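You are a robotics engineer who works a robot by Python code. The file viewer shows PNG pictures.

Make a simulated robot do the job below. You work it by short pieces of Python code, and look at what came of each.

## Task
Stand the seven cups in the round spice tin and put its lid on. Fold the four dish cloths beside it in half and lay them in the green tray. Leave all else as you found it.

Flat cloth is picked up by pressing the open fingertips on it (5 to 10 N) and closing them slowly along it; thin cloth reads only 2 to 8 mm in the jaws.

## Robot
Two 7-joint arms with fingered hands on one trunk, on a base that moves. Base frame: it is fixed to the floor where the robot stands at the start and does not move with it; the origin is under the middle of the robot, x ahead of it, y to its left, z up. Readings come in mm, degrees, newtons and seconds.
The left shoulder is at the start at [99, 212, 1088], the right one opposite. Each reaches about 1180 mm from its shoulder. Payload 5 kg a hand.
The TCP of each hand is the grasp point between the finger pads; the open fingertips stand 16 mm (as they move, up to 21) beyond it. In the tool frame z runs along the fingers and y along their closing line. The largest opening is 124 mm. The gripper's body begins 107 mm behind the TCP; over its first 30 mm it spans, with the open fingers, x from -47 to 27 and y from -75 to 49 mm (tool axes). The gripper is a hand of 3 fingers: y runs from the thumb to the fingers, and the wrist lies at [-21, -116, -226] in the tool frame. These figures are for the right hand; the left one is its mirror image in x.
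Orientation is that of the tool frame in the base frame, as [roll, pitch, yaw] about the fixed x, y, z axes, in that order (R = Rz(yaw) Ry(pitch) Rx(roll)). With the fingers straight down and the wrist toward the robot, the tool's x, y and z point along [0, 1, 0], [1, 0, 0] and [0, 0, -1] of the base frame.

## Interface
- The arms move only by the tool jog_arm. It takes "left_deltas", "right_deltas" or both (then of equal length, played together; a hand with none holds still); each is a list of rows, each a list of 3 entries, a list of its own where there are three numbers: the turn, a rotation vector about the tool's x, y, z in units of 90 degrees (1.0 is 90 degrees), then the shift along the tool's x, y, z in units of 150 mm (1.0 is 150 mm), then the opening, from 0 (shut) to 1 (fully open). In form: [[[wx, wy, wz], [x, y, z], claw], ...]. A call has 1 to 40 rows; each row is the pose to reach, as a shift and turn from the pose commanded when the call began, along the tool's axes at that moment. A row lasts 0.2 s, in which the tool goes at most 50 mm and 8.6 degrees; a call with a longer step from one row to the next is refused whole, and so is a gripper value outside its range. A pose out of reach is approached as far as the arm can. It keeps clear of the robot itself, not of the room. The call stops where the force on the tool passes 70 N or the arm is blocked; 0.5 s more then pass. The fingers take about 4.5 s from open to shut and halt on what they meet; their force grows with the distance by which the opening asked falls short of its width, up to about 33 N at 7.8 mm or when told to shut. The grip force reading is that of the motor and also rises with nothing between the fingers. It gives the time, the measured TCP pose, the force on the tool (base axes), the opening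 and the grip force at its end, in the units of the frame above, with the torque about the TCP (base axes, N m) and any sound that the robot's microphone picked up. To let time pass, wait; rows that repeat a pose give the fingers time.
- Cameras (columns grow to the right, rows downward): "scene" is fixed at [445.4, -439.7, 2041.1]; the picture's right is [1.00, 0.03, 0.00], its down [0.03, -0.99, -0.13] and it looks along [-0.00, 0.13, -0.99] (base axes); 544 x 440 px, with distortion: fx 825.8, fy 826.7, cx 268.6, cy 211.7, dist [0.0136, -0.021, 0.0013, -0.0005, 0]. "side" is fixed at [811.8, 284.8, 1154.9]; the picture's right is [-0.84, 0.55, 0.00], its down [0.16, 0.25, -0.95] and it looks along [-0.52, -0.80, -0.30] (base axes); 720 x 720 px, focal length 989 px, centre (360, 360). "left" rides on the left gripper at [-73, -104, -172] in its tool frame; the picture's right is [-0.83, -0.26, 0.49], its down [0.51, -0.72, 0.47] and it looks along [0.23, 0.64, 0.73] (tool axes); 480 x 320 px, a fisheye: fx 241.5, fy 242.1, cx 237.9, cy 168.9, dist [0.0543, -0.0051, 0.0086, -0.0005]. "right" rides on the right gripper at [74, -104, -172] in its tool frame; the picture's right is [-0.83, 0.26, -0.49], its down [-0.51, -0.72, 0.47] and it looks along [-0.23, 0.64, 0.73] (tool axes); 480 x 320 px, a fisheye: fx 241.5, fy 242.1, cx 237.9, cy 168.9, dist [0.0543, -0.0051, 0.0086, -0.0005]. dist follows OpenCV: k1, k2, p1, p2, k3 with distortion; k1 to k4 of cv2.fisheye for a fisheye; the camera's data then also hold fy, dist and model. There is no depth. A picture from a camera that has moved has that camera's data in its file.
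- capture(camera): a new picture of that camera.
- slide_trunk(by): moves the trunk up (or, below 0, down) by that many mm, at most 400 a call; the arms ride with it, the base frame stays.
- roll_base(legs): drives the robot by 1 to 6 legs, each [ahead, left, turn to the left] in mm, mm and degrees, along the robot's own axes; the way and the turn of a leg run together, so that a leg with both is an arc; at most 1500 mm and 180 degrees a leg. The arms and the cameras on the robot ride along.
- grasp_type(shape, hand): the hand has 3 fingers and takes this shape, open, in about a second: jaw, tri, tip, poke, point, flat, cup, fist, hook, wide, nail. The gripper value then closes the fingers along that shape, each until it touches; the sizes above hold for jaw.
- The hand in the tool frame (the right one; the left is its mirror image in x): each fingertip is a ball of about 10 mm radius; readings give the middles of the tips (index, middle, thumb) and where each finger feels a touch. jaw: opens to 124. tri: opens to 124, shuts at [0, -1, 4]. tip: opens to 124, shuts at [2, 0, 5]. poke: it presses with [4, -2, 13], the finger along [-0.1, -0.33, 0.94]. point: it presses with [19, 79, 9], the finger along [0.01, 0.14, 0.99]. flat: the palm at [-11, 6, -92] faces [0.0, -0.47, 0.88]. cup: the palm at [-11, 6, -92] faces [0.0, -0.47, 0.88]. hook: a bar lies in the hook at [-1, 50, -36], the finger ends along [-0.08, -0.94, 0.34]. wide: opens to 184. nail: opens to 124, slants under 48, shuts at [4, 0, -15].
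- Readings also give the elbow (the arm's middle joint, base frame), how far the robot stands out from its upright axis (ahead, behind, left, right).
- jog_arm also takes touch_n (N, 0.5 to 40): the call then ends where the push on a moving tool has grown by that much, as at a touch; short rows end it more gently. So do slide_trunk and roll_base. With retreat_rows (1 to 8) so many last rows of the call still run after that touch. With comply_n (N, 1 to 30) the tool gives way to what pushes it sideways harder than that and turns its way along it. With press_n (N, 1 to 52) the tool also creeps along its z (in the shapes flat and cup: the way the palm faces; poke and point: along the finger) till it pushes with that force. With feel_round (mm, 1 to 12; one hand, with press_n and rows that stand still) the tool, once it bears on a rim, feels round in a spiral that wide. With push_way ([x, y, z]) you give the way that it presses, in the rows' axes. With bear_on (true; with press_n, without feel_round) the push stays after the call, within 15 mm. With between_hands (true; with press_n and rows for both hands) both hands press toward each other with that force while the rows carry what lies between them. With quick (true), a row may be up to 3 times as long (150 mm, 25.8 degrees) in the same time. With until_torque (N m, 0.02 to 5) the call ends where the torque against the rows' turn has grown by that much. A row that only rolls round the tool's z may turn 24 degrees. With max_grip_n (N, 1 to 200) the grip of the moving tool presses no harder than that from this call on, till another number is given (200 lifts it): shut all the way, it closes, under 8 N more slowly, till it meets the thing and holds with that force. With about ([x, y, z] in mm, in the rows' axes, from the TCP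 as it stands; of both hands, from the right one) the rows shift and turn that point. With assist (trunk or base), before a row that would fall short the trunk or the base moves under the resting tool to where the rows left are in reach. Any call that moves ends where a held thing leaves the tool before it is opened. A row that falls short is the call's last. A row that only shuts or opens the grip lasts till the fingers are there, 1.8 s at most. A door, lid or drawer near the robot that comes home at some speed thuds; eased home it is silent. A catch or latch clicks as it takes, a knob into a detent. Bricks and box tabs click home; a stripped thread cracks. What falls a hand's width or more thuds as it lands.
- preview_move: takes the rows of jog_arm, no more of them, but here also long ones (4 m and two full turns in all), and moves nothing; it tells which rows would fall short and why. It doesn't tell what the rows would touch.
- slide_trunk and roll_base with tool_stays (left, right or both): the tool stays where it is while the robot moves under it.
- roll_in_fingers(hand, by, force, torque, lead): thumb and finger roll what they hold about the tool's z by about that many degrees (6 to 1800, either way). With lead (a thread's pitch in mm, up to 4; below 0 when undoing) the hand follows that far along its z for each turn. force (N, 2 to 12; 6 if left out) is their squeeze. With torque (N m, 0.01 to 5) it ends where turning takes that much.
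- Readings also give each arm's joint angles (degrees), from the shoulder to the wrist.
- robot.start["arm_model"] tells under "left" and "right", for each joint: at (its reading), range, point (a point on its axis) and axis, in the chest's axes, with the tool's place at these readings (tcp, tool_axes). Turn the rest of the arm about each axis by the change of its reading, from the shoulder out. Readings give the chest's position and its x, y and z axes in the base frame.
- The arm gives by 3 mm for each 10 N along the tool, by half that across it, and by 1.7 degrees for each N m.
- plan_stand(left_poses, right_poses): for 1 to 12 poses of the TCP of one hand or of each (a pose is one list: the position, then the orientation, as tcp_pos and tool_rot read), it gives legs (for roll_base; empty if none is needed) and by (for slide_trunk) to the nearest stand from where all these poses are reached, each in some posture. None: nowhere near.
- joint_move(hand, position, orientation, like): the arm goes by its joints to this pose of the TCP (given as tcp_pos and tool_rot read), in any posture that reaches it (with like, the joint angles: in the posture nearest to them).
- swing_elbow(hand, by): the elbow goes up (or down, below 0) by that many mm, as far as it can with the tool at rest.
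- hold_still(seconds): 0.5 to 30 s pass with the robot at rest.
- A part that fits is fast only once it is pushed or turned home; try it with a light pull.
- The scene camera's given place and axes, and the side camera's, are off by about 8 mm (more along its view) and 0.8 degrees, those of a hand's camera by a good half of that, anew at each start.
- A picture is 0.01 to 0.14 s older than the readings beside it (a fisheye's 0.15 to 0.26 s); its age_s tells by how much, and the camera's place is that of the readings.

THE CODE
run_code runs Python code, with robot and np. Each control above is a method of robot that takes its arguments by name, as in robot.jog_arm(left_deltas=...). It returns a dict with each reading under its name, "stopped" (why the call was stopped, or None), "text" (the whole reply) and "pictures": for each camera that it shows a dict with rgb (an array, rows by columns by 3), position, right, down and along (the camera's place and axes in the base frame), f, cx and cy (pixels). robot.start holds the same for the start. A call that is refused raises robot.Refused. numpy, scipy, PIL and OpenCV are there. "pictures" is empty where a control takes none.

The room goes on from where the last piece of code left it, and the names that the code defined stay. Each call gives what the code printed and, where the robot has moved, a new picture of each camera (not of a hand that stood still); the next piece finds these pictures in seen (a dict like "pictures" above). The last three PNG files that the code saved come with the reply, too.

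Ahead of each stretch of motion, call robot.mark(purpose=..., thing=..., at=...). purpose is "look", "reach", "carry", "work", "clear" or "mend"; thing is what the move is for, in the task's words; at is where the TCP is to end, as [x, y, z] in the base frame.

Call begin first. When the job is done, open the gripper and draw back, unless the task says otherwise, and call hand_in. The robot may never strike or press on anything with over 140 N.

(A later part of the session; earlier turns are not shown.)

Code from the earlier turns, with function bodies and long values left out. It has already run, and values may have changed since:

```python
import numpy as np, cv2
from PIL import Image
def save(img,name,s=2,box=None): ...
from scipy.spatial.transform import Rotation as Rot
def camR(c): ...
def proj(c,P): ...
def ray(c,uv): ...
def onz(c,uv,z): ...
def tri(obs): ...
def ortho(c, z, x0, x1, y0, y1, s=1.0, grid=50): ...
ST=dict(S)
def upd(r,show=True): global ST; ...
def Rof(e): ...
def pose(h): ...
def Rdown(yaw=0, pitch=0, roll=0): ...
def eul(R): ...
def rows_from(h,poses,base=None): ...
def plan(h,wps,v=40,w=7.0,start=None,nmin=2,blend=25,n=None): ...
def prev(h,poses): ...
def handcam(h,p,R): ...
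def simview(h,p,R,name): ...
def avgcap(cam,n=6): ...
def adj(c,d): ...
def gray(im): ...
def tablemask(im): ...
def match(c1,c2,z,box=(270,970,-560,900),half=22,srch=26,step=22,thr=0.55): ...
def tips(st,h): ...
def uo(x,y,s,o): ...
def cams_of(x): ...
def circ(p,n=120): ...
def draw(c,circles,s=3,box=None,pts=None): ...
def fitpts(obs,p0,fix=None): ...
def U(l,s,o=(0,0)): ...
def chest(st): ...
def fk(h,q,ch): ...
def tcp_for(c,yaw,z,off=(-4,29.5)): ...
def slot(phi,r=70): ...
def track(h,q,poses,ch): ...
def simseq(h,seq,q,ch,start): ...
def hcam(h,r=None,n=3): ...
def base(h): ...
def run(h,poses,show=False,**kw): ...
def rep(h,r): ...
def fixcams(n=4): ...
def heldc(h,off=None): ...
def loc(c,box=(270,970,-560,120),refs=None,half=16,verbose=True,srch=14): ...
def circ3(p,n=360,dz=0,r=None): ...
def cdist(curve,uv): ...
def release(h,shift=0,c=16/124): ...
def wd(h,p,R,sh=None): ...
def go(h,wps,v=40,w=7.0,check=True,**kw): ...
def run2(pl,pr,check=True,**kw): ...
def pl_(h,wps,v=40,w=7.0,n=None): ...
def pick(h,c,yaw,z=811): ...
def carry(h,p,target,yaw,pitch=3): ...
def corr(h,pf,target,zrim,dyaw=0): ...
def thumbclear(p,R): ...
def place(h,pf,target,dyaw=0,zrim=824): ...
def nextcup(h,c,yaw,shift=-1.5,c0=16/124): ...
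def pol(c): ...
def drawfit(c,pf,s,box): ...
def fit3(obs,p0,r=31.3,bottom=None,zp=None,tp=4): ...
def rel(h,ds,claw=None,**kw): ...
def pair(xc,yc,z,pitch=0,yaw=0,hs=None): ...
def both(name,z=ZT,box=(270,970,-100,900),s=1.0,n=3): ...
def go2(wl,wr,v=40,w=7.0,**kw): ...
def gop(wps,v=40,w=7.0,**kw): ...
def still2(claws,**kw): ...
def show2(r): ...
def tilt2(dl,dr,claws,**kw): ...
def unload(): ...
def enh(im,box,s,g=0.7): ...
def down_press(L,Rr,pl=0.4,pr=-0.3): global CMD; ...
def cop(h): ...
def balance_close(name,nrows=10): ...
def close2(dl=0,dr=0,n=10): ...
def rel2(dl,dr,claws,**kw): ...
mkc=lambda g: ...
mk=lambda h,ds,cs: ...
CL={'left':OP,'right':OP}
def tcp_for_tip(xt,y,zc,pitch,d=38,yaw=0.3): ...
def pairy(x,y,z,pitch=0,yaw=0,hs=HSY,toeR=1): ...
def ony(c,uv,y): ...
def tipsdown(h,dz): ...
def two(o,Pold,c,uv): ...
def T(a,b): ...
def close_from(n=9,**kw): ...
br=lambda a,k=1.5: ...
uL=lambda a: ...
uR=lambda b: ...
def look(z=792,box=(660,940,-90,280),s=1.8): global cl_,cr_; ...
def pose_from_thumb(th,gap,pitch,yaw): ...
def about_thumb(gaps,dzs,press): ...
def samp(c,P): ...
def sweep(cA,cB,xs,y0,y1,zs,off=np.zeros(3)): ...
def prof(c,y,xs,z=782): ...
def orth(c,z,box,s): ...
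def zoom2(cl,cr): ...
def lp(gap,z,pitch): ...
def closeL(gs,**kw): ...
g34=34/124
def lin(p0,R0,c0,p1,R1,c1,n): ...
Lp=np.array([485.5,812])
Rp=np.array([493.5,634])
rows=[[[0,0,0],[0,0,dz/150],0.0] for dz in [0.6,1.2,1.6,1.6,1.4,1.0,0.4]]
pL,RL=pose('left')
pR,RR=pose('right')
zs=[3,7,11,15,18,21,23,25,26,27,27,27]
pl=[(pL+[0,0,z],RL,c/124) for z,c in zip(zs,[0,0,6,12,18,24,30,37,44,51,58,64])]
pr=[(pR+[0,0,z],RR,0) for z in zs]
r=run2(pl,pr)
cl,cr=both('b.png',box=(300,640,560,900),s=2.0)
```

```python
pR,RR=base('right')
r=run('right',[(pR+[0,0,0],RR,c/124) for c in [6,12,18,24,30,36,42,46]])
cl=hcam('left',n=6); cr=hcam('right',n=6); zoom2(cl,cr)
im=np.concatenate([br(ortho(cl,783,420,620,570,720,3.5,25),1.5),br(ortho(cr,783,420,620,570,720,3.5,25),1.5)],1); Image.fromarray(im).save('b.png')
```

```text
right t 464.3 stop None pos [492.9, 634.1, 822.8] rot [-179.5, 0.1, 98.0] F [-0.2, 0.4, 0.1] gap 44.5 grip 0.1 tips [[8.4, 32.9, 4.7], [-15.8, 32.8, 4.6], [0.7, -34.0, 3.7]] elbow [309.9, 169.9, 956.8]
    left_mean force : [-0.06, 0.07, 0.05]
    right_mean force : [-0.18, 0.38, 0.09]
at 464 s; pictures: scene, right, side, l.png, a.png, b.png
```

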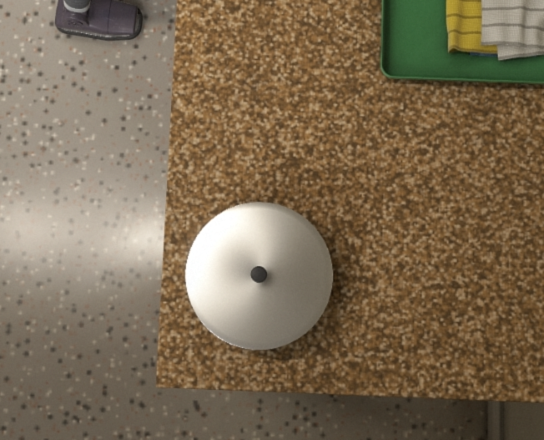

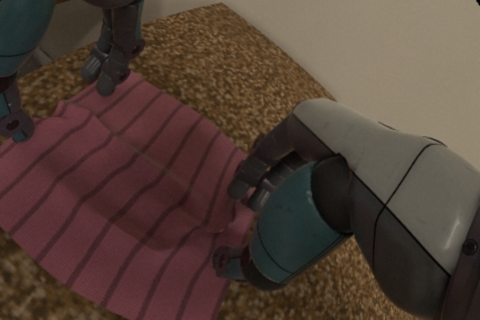

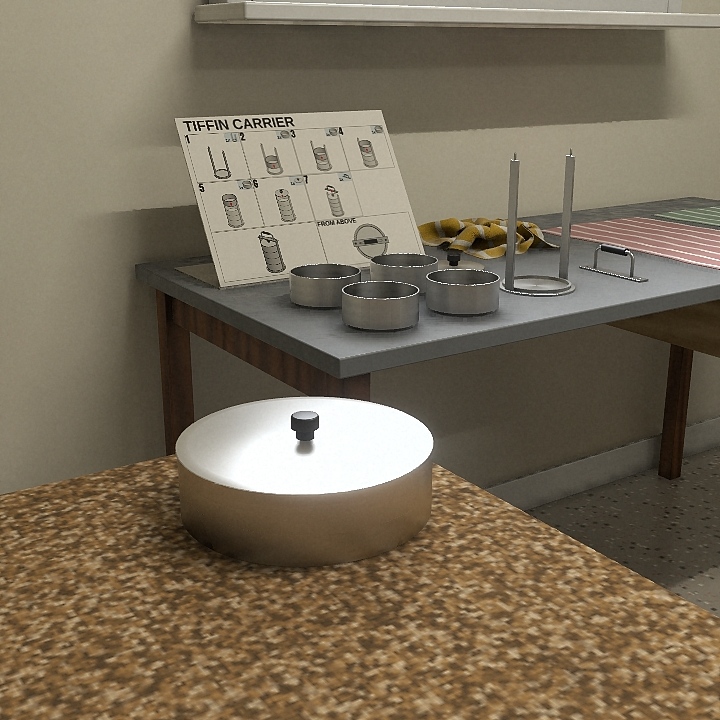

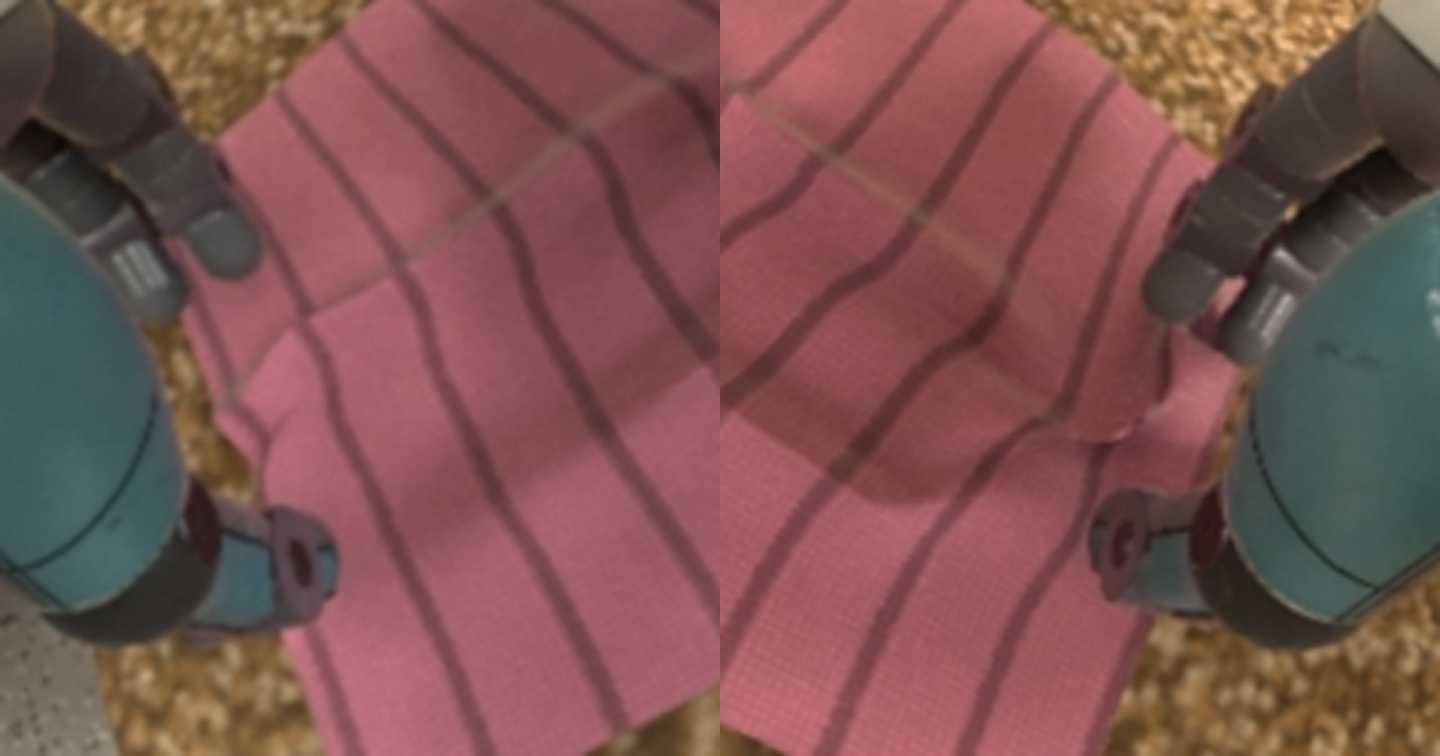

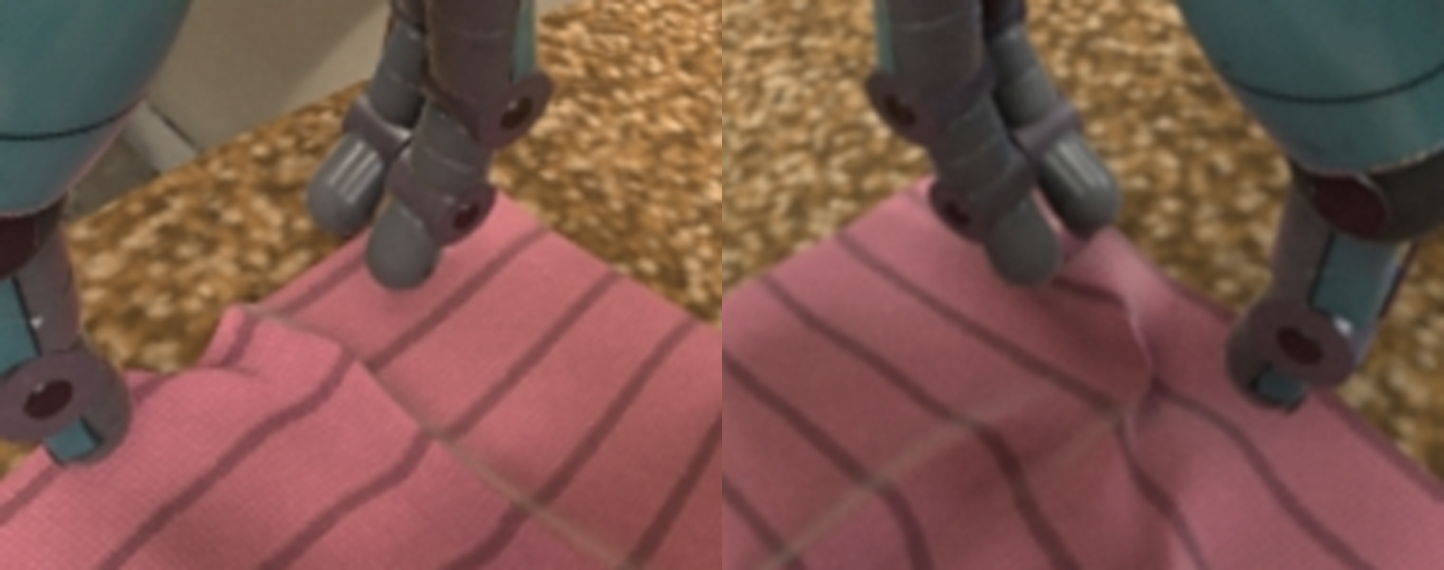

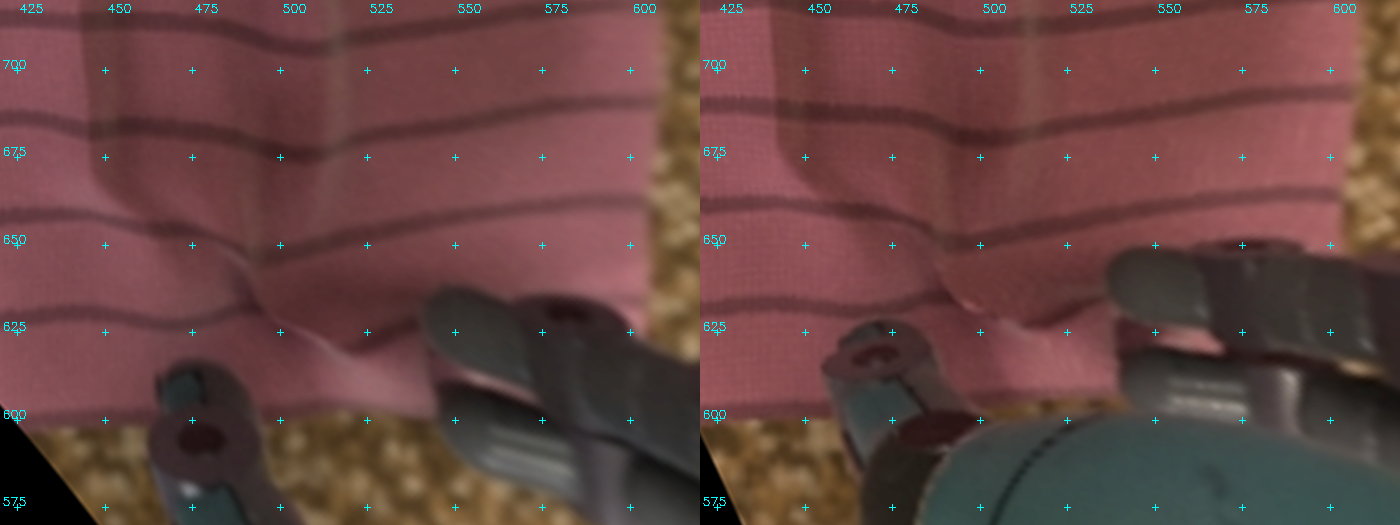

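```python
robot.mark(purpose='mend',thing='pink dish cloth',at=[493,723,799])
g94=94/124
pL,RL=base('left'); pR,RR=base('right')
pl=lin(pL,RL,CL['left'],np.array([489,811,815.]),Rdown(-2,0.6),g94,8)+lin(np.array([489,811,815.]),Rdown(-2,0.6),g94,np.array([489,811,801.]),Rdown(-2,0.6),g94,4)
pr=lin(pR,RR,CL['right'],np.array([496,632,817.]),Rdown(6,-0.2),g94,9)+lin(np.array([496,632,817.]),Rdown(6,-0.2),g94,np.array([496,632,803.]),Rdown(6,-0.2),g94,3)
r=run2(pl,pr)
r=still2([g94]*4,press_n=3.5)
print(cop('left'),cop('right'))
cl,cr=both('b.png',box=(300,640,560,900),s=2.0)
```

```text
left t 467.1 stop None pos [490.8, 812.2, 798.3] rot [179.0, -0.3, 87.8] F [0.0, -0.1, 0.2] gap 94.3 grip 0.0 tips [[-8.9, 57.2, 5.0], [16.8, 57.2, 4.6], [0.0, -57.9, 3.7]] elbow [90.0, 1071.9, 1270.0]
right pos [496.8, 631.5, 800.9] rot [-179.4, 0.1, 96.0] F [-0.4, 0.5, 0.0] gap 95.1 grip 0.0 tips [[9.1, 56.8, 4.6], [-16.1, 57.4, 5.0], [-0.8, -58.4, 4.1]] elbow [304.1, 170.1, 952.1]
t 468.4 stop None
  left tcp_pos [490.6, 812.2, 797.4] tool_rot [178.9, -0.4, 87.9] contact_force [-0.3, 1.6, 5.8] torque [0.07, -0.04, 0.07] finger_gap 94.3 grasp_force 0.1 fingertips [[-8.9, 57.2, 5.0], [16.8, 57.2, 4.6], [0.0, -57.9, 3.7]] touch None
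  right tcp_pos [496.1, 630.8, 799.4] tool_rot [-179.9, 0.2, 95.9] contact_force [0.5, 0.1, 3.0] torque [-0.12, -0.17, -0.09] finger_gap 95.4 grasp_force 0.0 fingertips [[9.1, 56.8, 4.6], [-15.1, 56.9, 4.7], [-0.8, -58.4, 4.1]] touch None
(np.float64(7.0538591531317705), np.float64(5.794586998136604)) (np.float64(49.453326281200354), np.float64(3.0010309453023107))
at 468 s; pictures: scene, right, left, side, b.png
```

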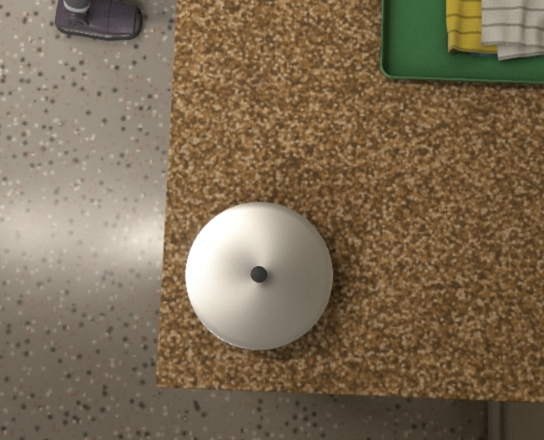

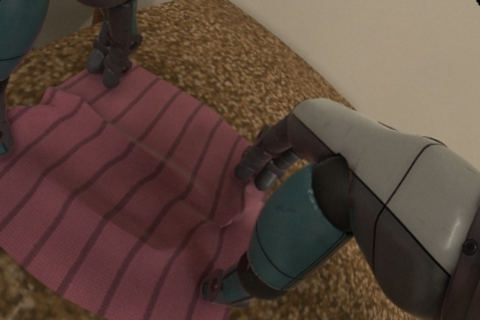

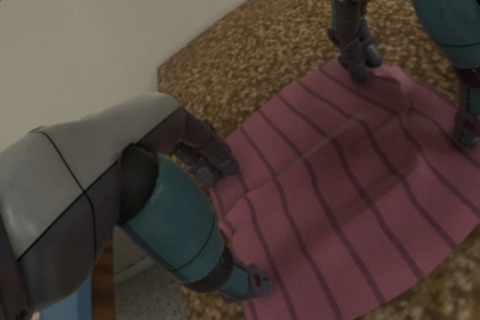

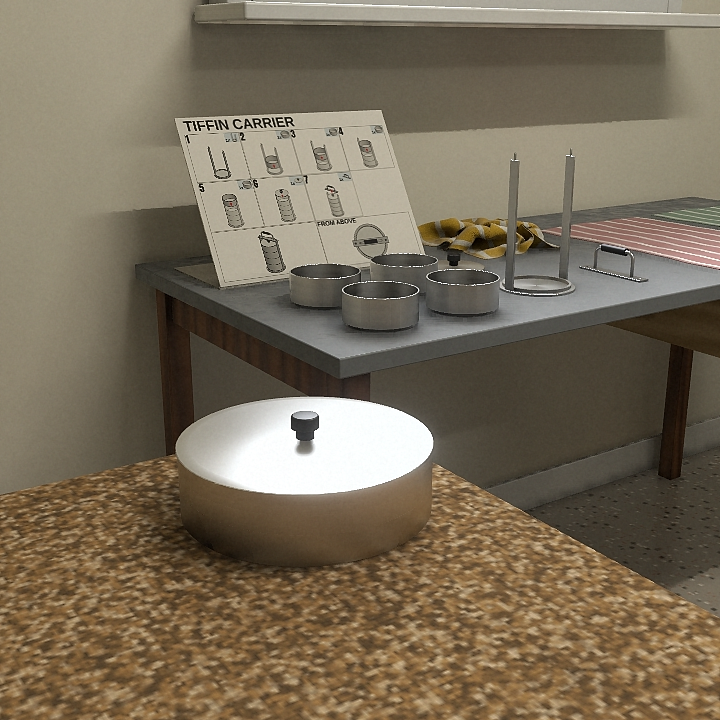

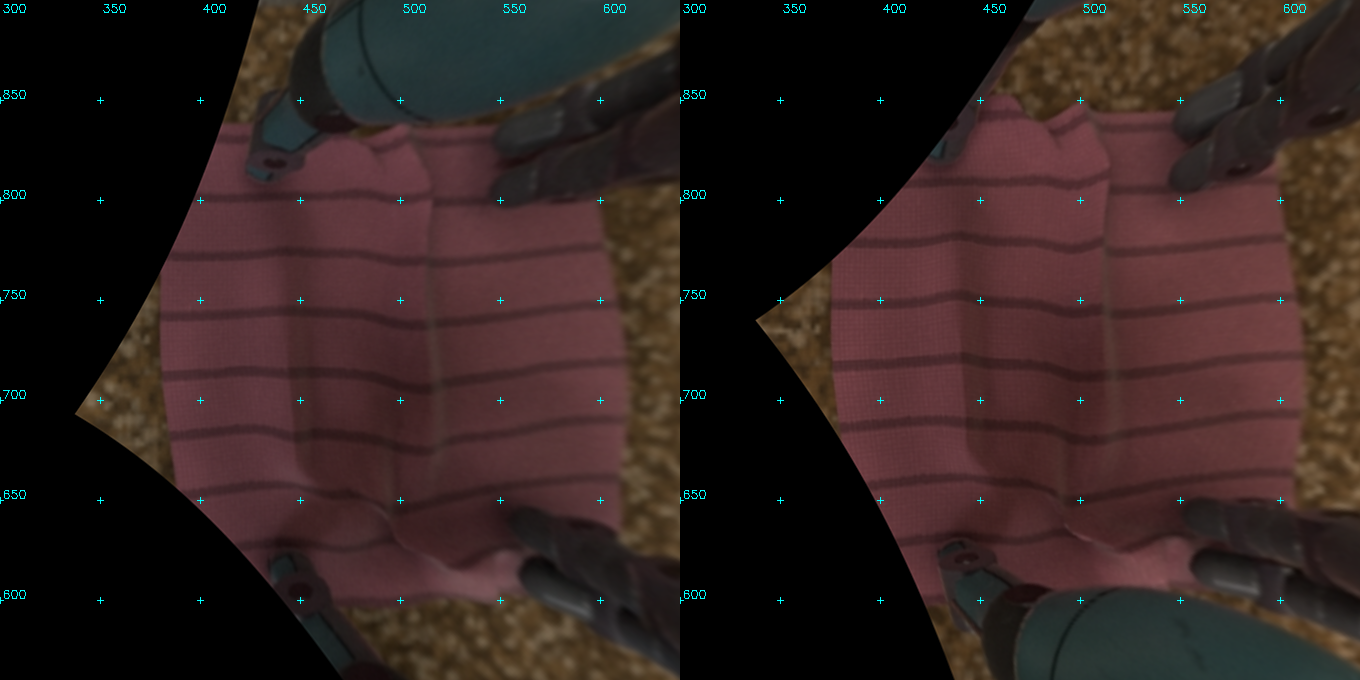

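```python
r=tilt2((0,0),(-0.9,0),[g94,g94]+list(np.linspace(94,124,8)[1:]/124)+[1.0],press_n=4)
print(cop('left'),cop('right'))
cl,cr=both('b.png',box=(300,640,560,900),s=2.0); zoom2(cl,cr)
```

```text
t 476.7 stop None
  left tcp_pos [489.9, 811.7, 795.8] tool_rot [179.0, -0.3, 87.8] contact_force [0.4, 0.5, 4.2] torque [0.03, 0.03, 0.04] finger_gap 113.1 grasp_force 0.0 fingertips [[-9.1, 70.3, 4.1], [14.7, 70.7, 4.9], [-0.7, -67.8, 2.5]] touch None
  right tcp_pos [495.7, 631.3, 798.6] tool_rot [179.5, 0.3, 95.9] contact_force [0.7, 0.2, 2.3] torque [-0.05, 0.14, -0.02] finger_gap 113.1 grasp_force 0.1 fingertips [[8.2, 68.7, 4.4], [-15.8, 72.3, 4.5], [0.9, -67.8, 3.3]] touch None
(np.float64(-9.21196504703656), np.float64(4.189965878232255)) (np.float64(-68.12179248680614), np.float64(2.2942901429364455))
at 478 s; pictures: scene, right, left, side, b.png, l.png, a.png
```

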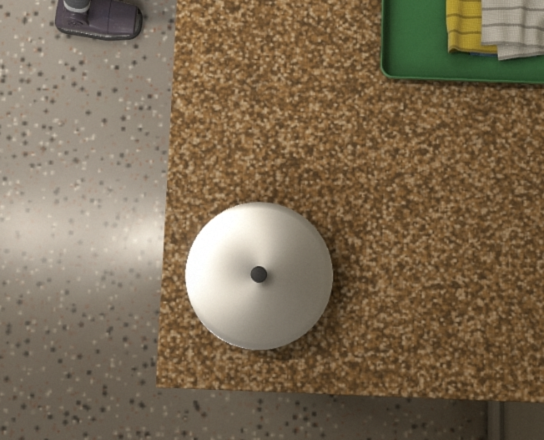

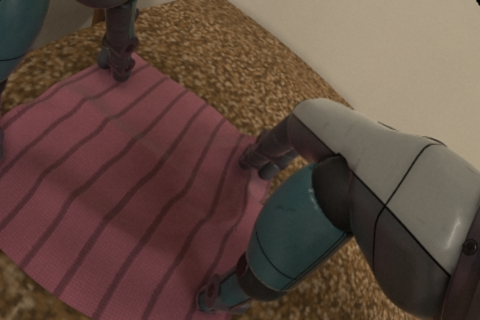

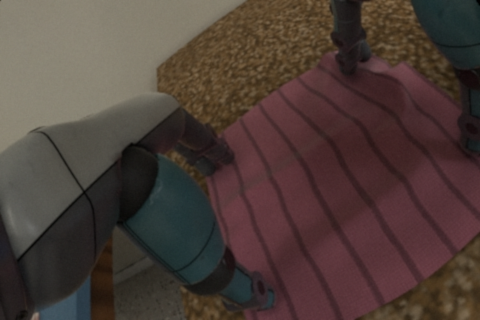

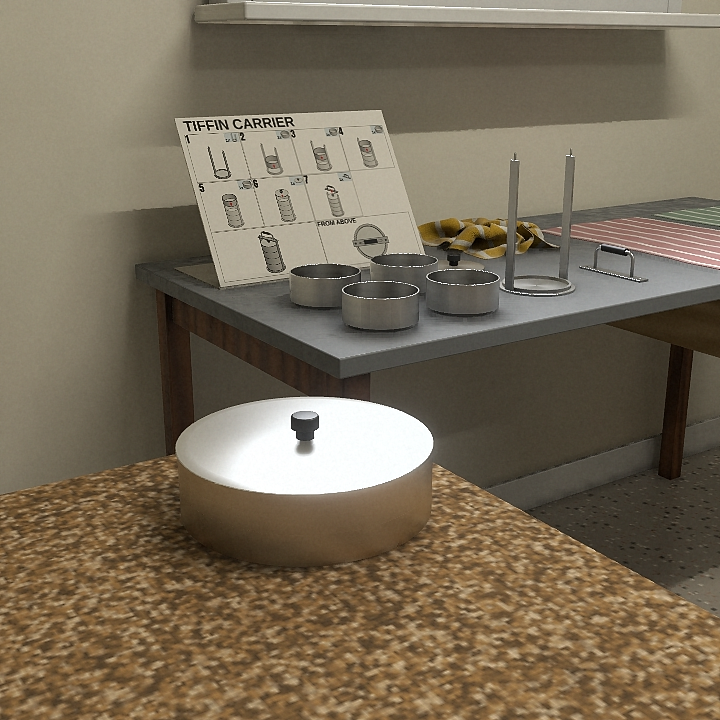

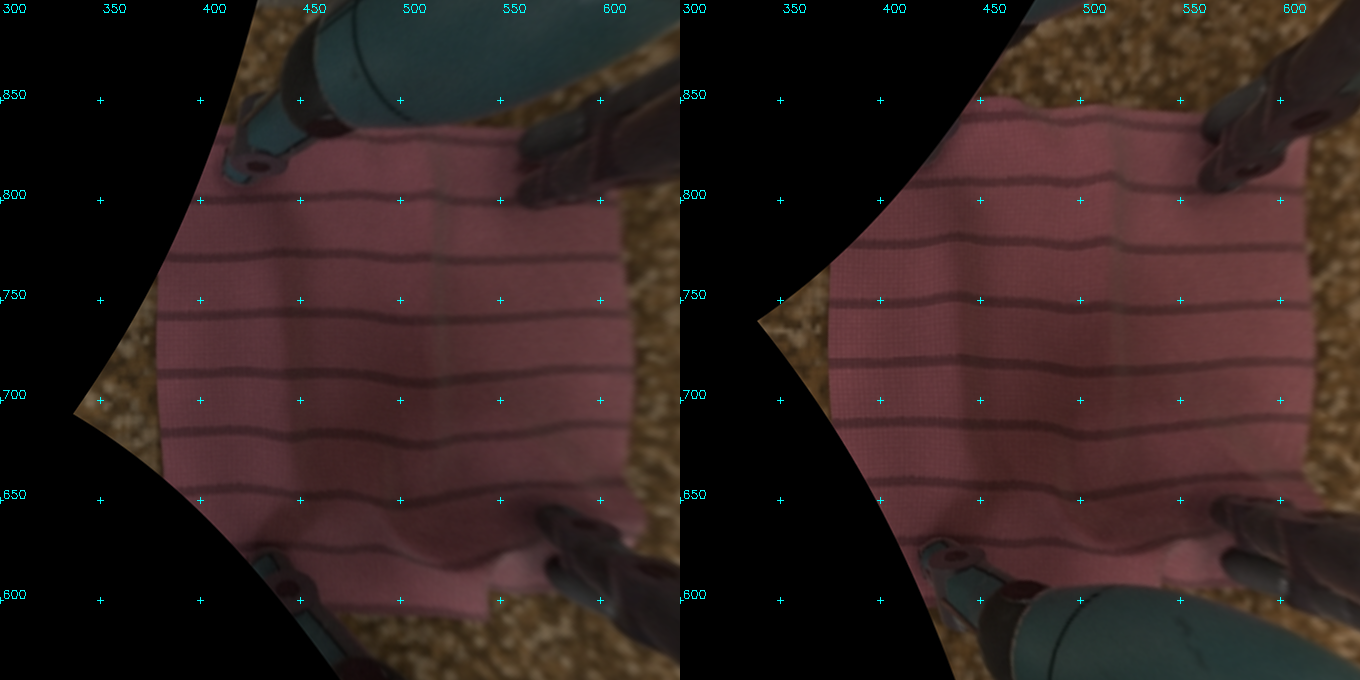

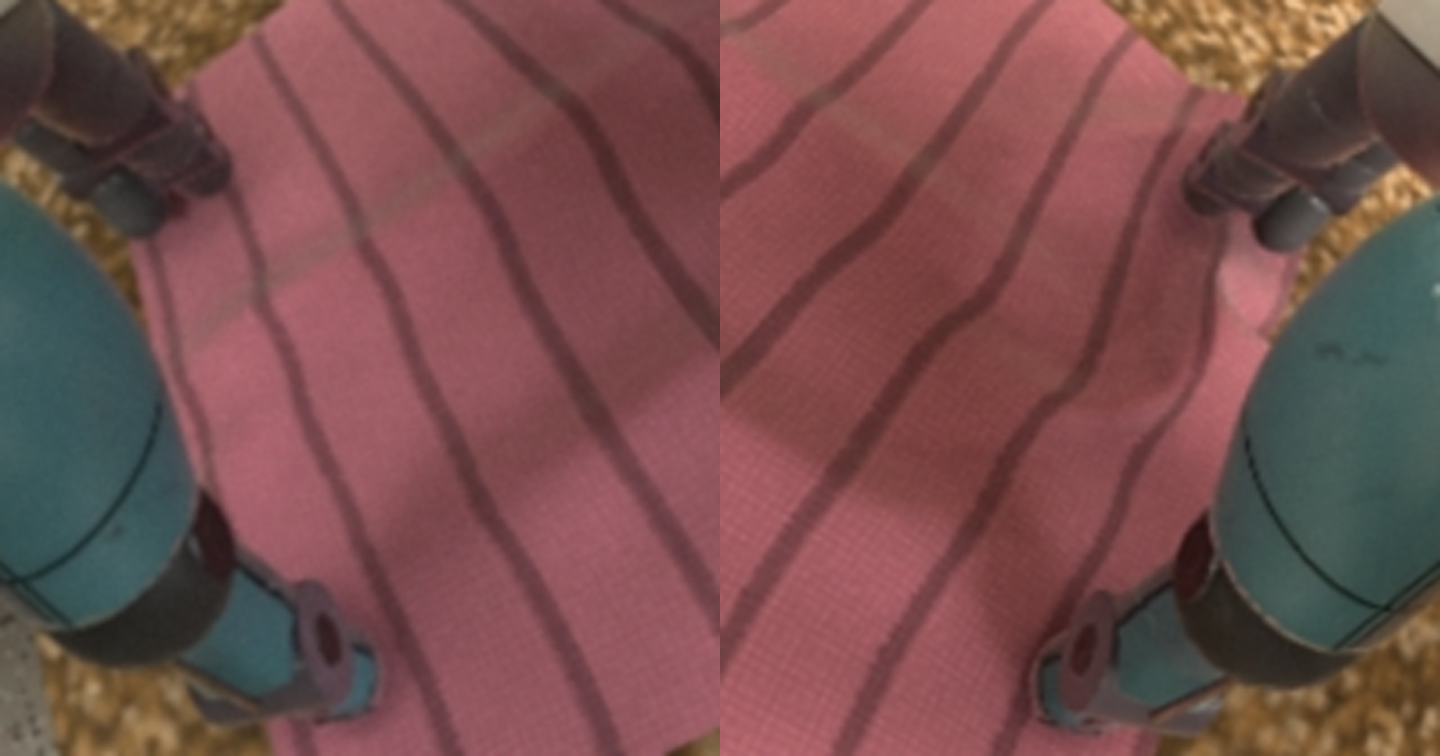

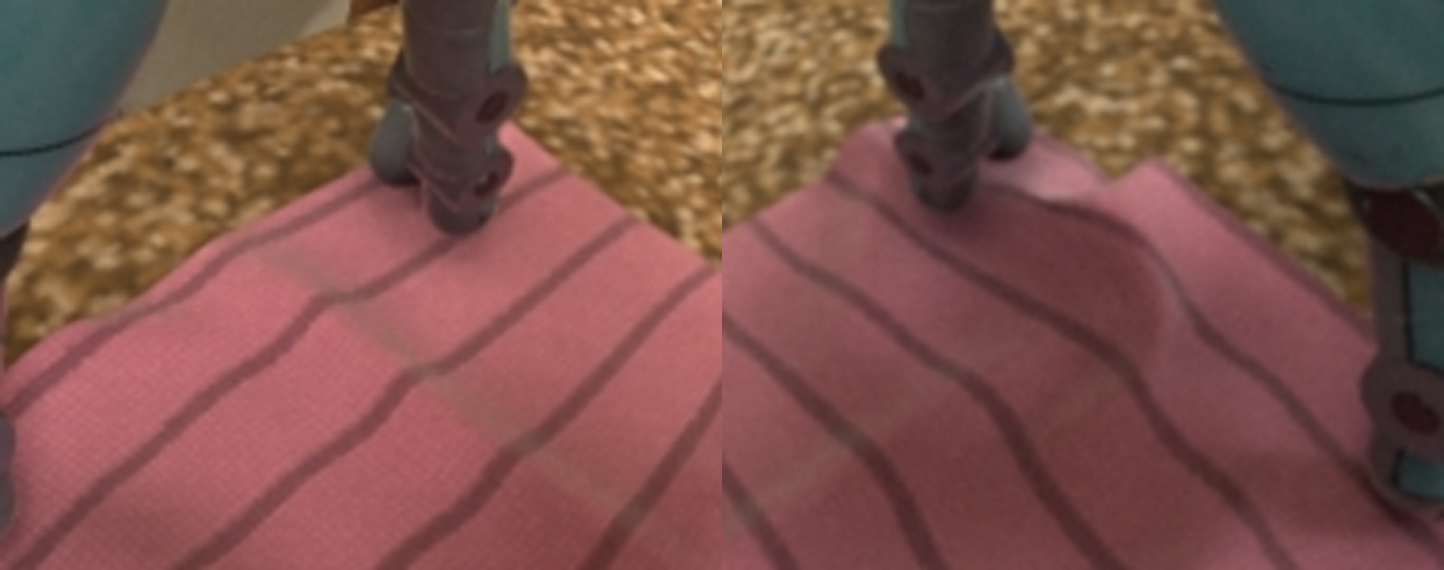

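```python
CMD={'left':None,'right':None}
def thumb_drag(h,d,dp=5,n0=2,n=8):
    p,R=pose(h); t=np.array([0,-68,3.]); th=p+R.apply(t); out=[]
    for i in range(1,n0+n+1):
        Rn=R*Rot.from_euler('x',-dp*min(1,i/n0),degrees=True); s=max(0,(i-n0)/n); s=0.5*s+0.5*s*s*(3-2*s)
        out.append((th+np.array(d)*s-Rn.apply(t),Rn,1.0))
    return out
r=run2(thumb_drag('left',[-44,2,0]),thumb_drag('right',[-44,-2,0]),press_n=3)
cl,cr=both('b.png',box=(280,620,560,900),s=2.0); zoom2(cl,cr)
```

```text
left t 482.1 stop None pos [447.1, 813.6, 801.9] rot [174.2, -0.4, 88.0] F [3.3, -0.1, 4.6] gap 110.8 grip 0.0 tips [[-9.1, 70.3, 4.1], [16.1, 72.4, 4.9], [-2.4, -61.3, 3.1]] elbow [56.0, 1078.1, 1287.1]
    right_touch : [None, None, [6.7, -69.8, 12.4]]
right pos [453.8, 628.9, 804.4] rot [174.6, 0.1, 95.9] F [3.7, 0.5, 5.4] gap 109.0 grip 0.1 tips [[8.2, 68.7, 4.4], [-16.2, 71.0, 5.6], [2.2, -63.6, 2.2]] elbow [277.8, 161.8, 934.0]
at 483 s; pictures: scene, right, left, side, b.png, l.png, a.png
```

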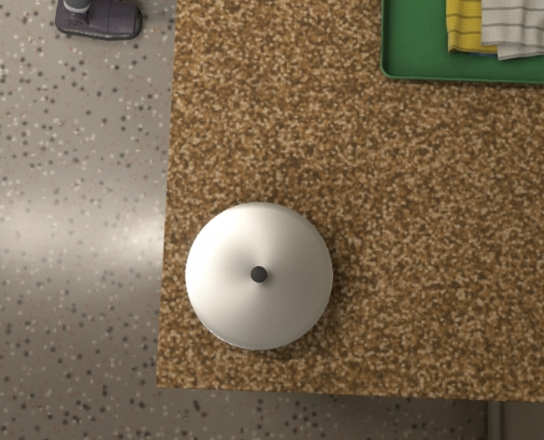

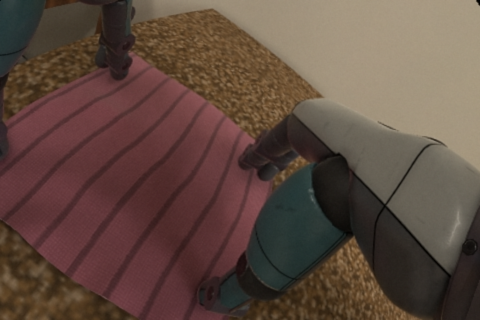

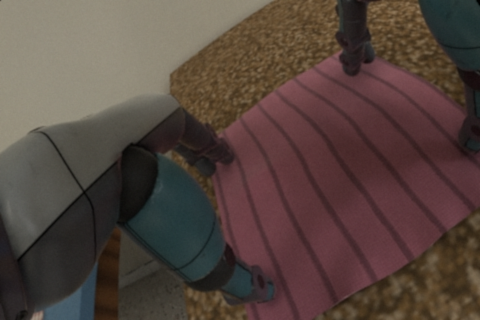

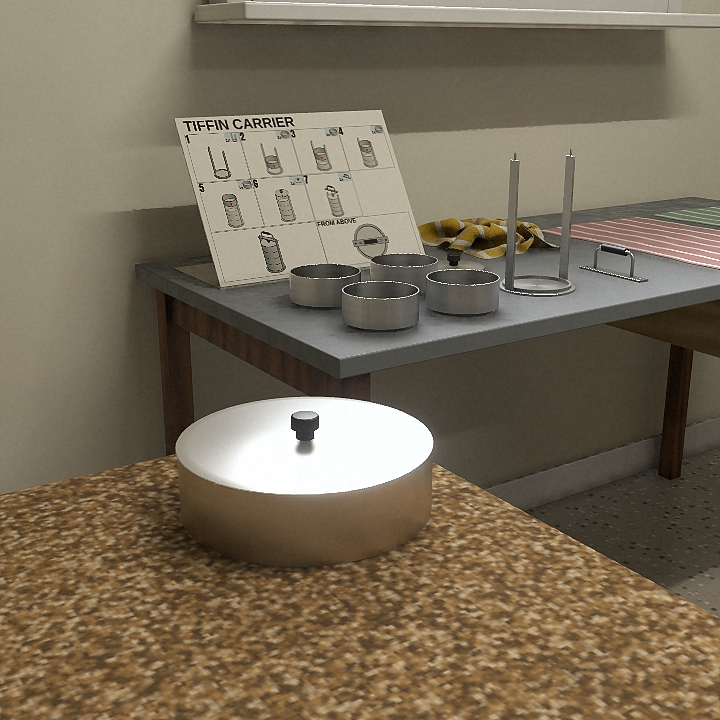

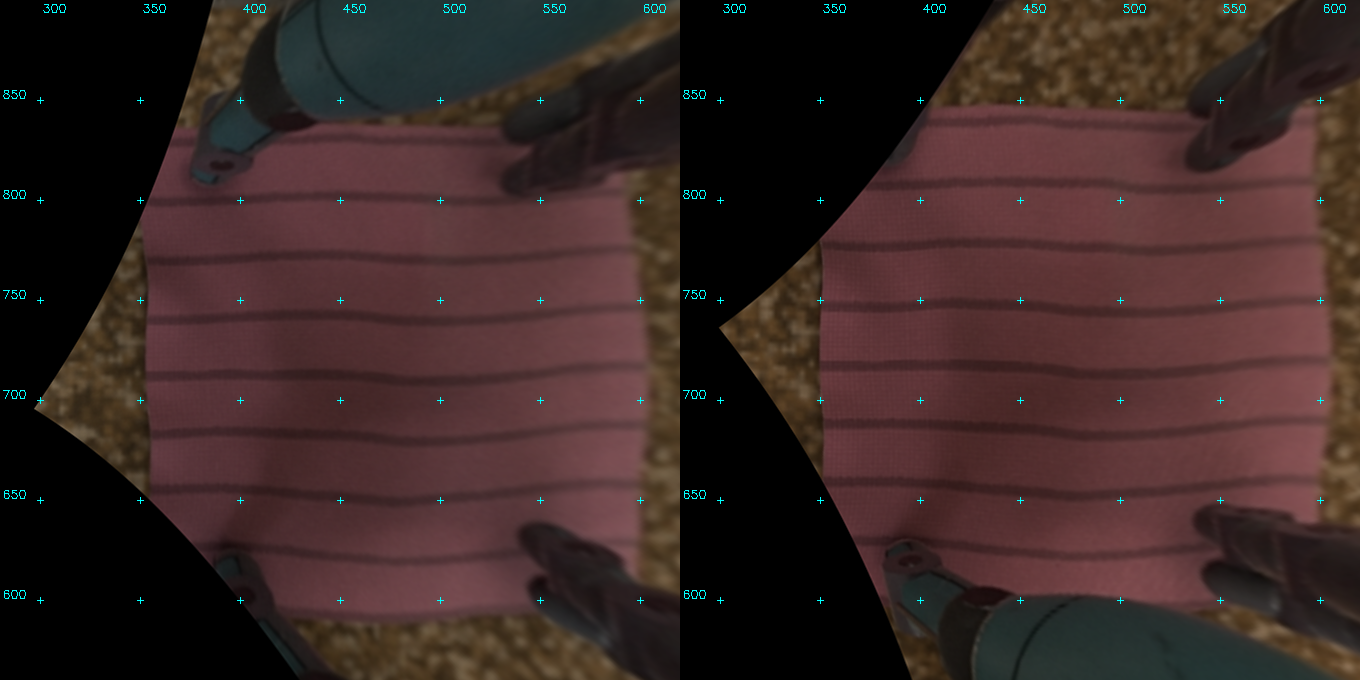

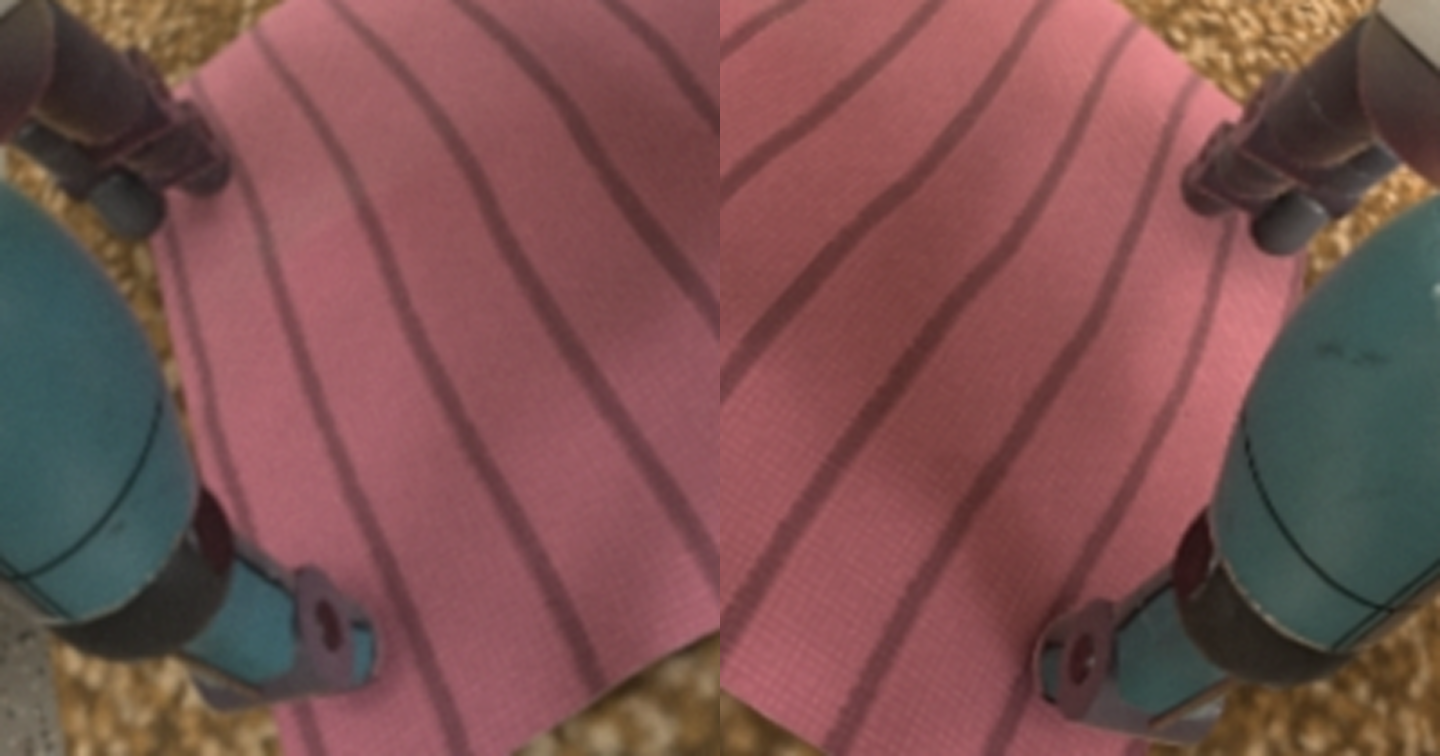

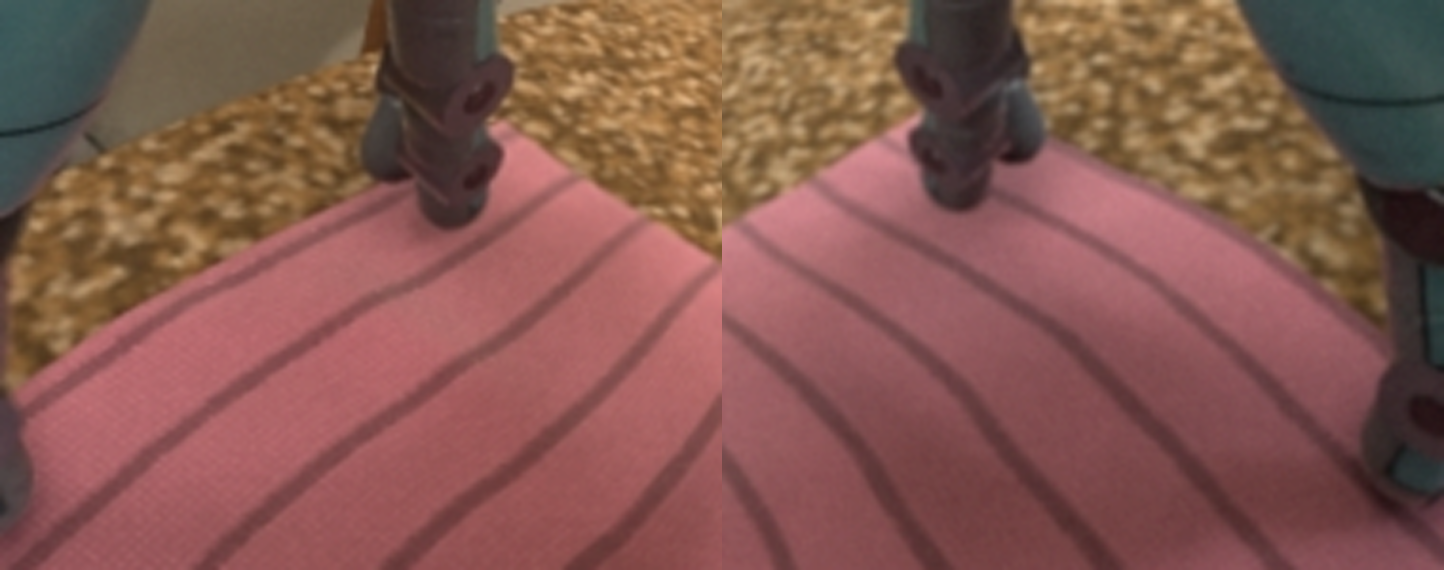

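```python
CMD={'left':None,'right':None}
robot.mark(purpose='reach',thing='pink dish cloth',at=[472,719,798])
g66=66/124
pL,RL=pose('left'); pR,RR=pose('right')
TL=np.array([470,811,0.]); TR=np.array([474.5,627,0.]); RL1=Rdown(-3,0.8); RR1=Rdown(5,-0.1)
pl=[(pL+[0,0,5],RL,1.0),(pL+[0,0,11],RL,116/124)]+lin(pL+[0,0,11],RL,112/124,TL+[0,0,812],RL1,g66,9)+lin(TL+[0,0,812],RL1,g66,TL+[0,0,804],RL1,g66,2)
pr=[(pR+[0,0,5],RR,1.0),(pR+[0,0,11],RR,116/124)]+lin(pR+[0,0,11],RR,112/124,TR+[0,0,814],RR1,g66,9)+lin(TR+[0,0,814],RR1,g66,TR+[0,0,806],RR1,g66,2)
r=run2(pl,pr)
cl,cr=both('b.png',box=(280,620,560,900),s=2.0)
```

```text
left t 486.3 stop None pos [468.2, 811.5, 801.9] rot [179.1, 0.1, 87.1] F [0.0, 0.0, 0.2] gap 65.0 grip 0.0 tips [[-8.6, 41.0, 5.3], [14.8, 42.6, 5.0], [-0.3, -44.4, 3.6]] elbow [73.1, 1075.0, 1278.1]
right pos [473.2, 627.7, 803.8] rot [180.0, -0.1, 95.4] F [-0.4, 0.4, -0.1] gap 65.2 grip 0.1 tips [[8.2, 41.9, 4.5], [-15.1, 43.3, 5.2], [-0.3, -44.4, 3.1]] elbow [286.1, 168.2, 939.0]
at 486 s; pictures: scene, right, left, side, b.png
```

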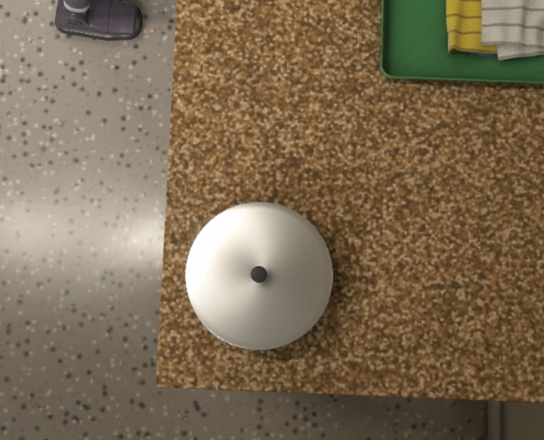

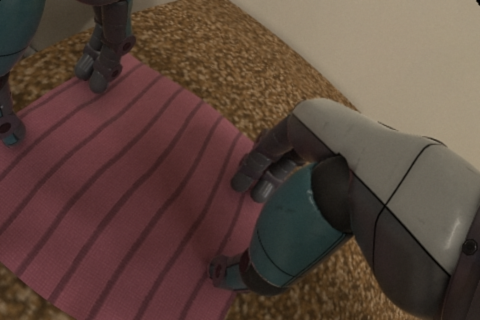

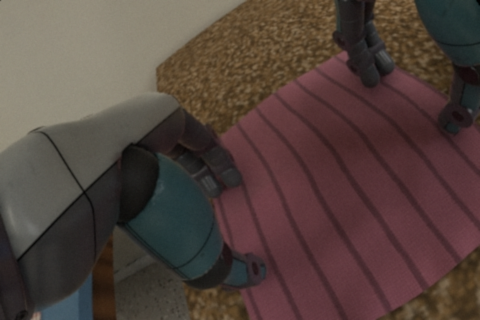

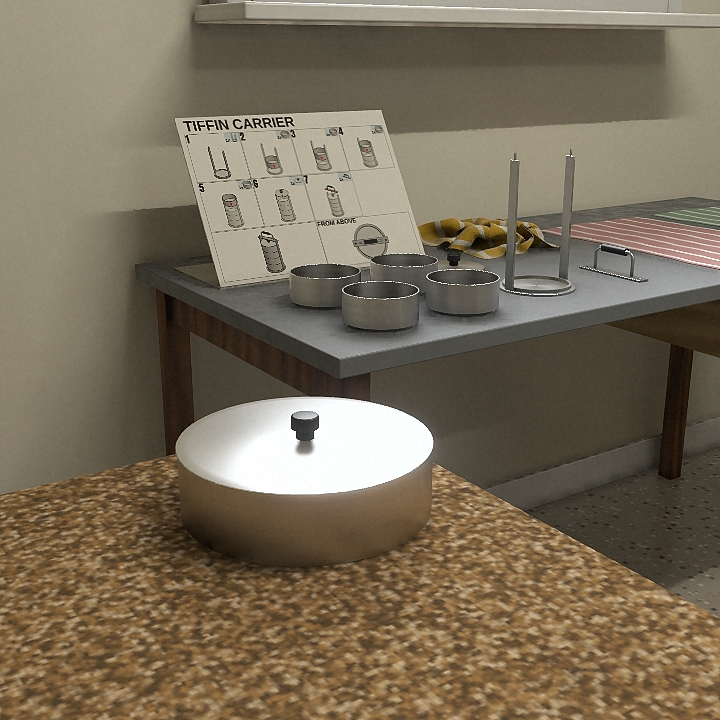

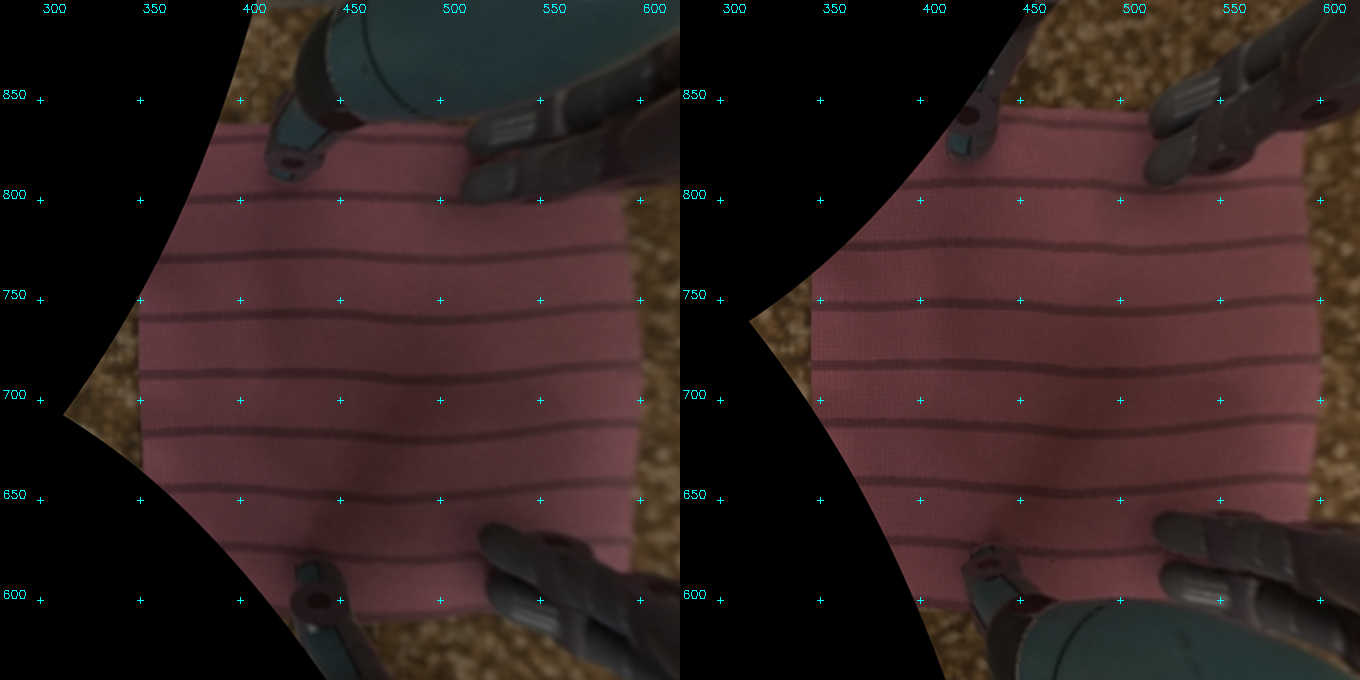

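```python
pL,RL=pose('left'); pR,RR=pose('right'); CMD={'left':None,'right':None}
r=run2([(pL+[0.5,0,-1.5],RL,g66)]*5,[(pR+[-2,0,-1.5],RR,g66)]*5,press_n=8)
print(cop('left'),cop('right'),ST['left_torque'],ST['right_torque'])
```

```text
left t 487.8 stop None pos [469.0, 810.4, 797.0] rot [179.1, -0.1, 87.0] F [0.5, -0.4, 6.6] gap 65.4 grip 0.0 tips [[-7.6, 41.7, 4.8], [16.3, 42.4, 5.6], [-0.1, -44.0, 3.2]] elbow [76.1, 1075.3, 1273.9]
    left_mean force : [0.42, 0.24, 6.98]
    left_touch : [None, None, [-5.5, -48.3, 14.9]]
    right_mean force : [1.4, 0.43, 8.33]
right pos [470.8, 626.9, 800.0] rot [-179.5, -0.3, 95.4] F [1.8, 0.3, 9.6] gap 65.8 grip 0.1 tips [[9.0, 44.1, 5.3], [-15.1, 43.3, 5.2], [0.6, -43.5, 4.3]] elbow [283.9, 167.0, 936.7]
(np.float64(-23.26139091967231), np.float64(6.591655427261339)) (np.float64(-41.21495736857956), np.float64(9.614710449894226)) [0.07, 0.14, -0.07] [-0.11, 0.36, -0.05]
at 488 s; pictures: scene, right, left, side
```

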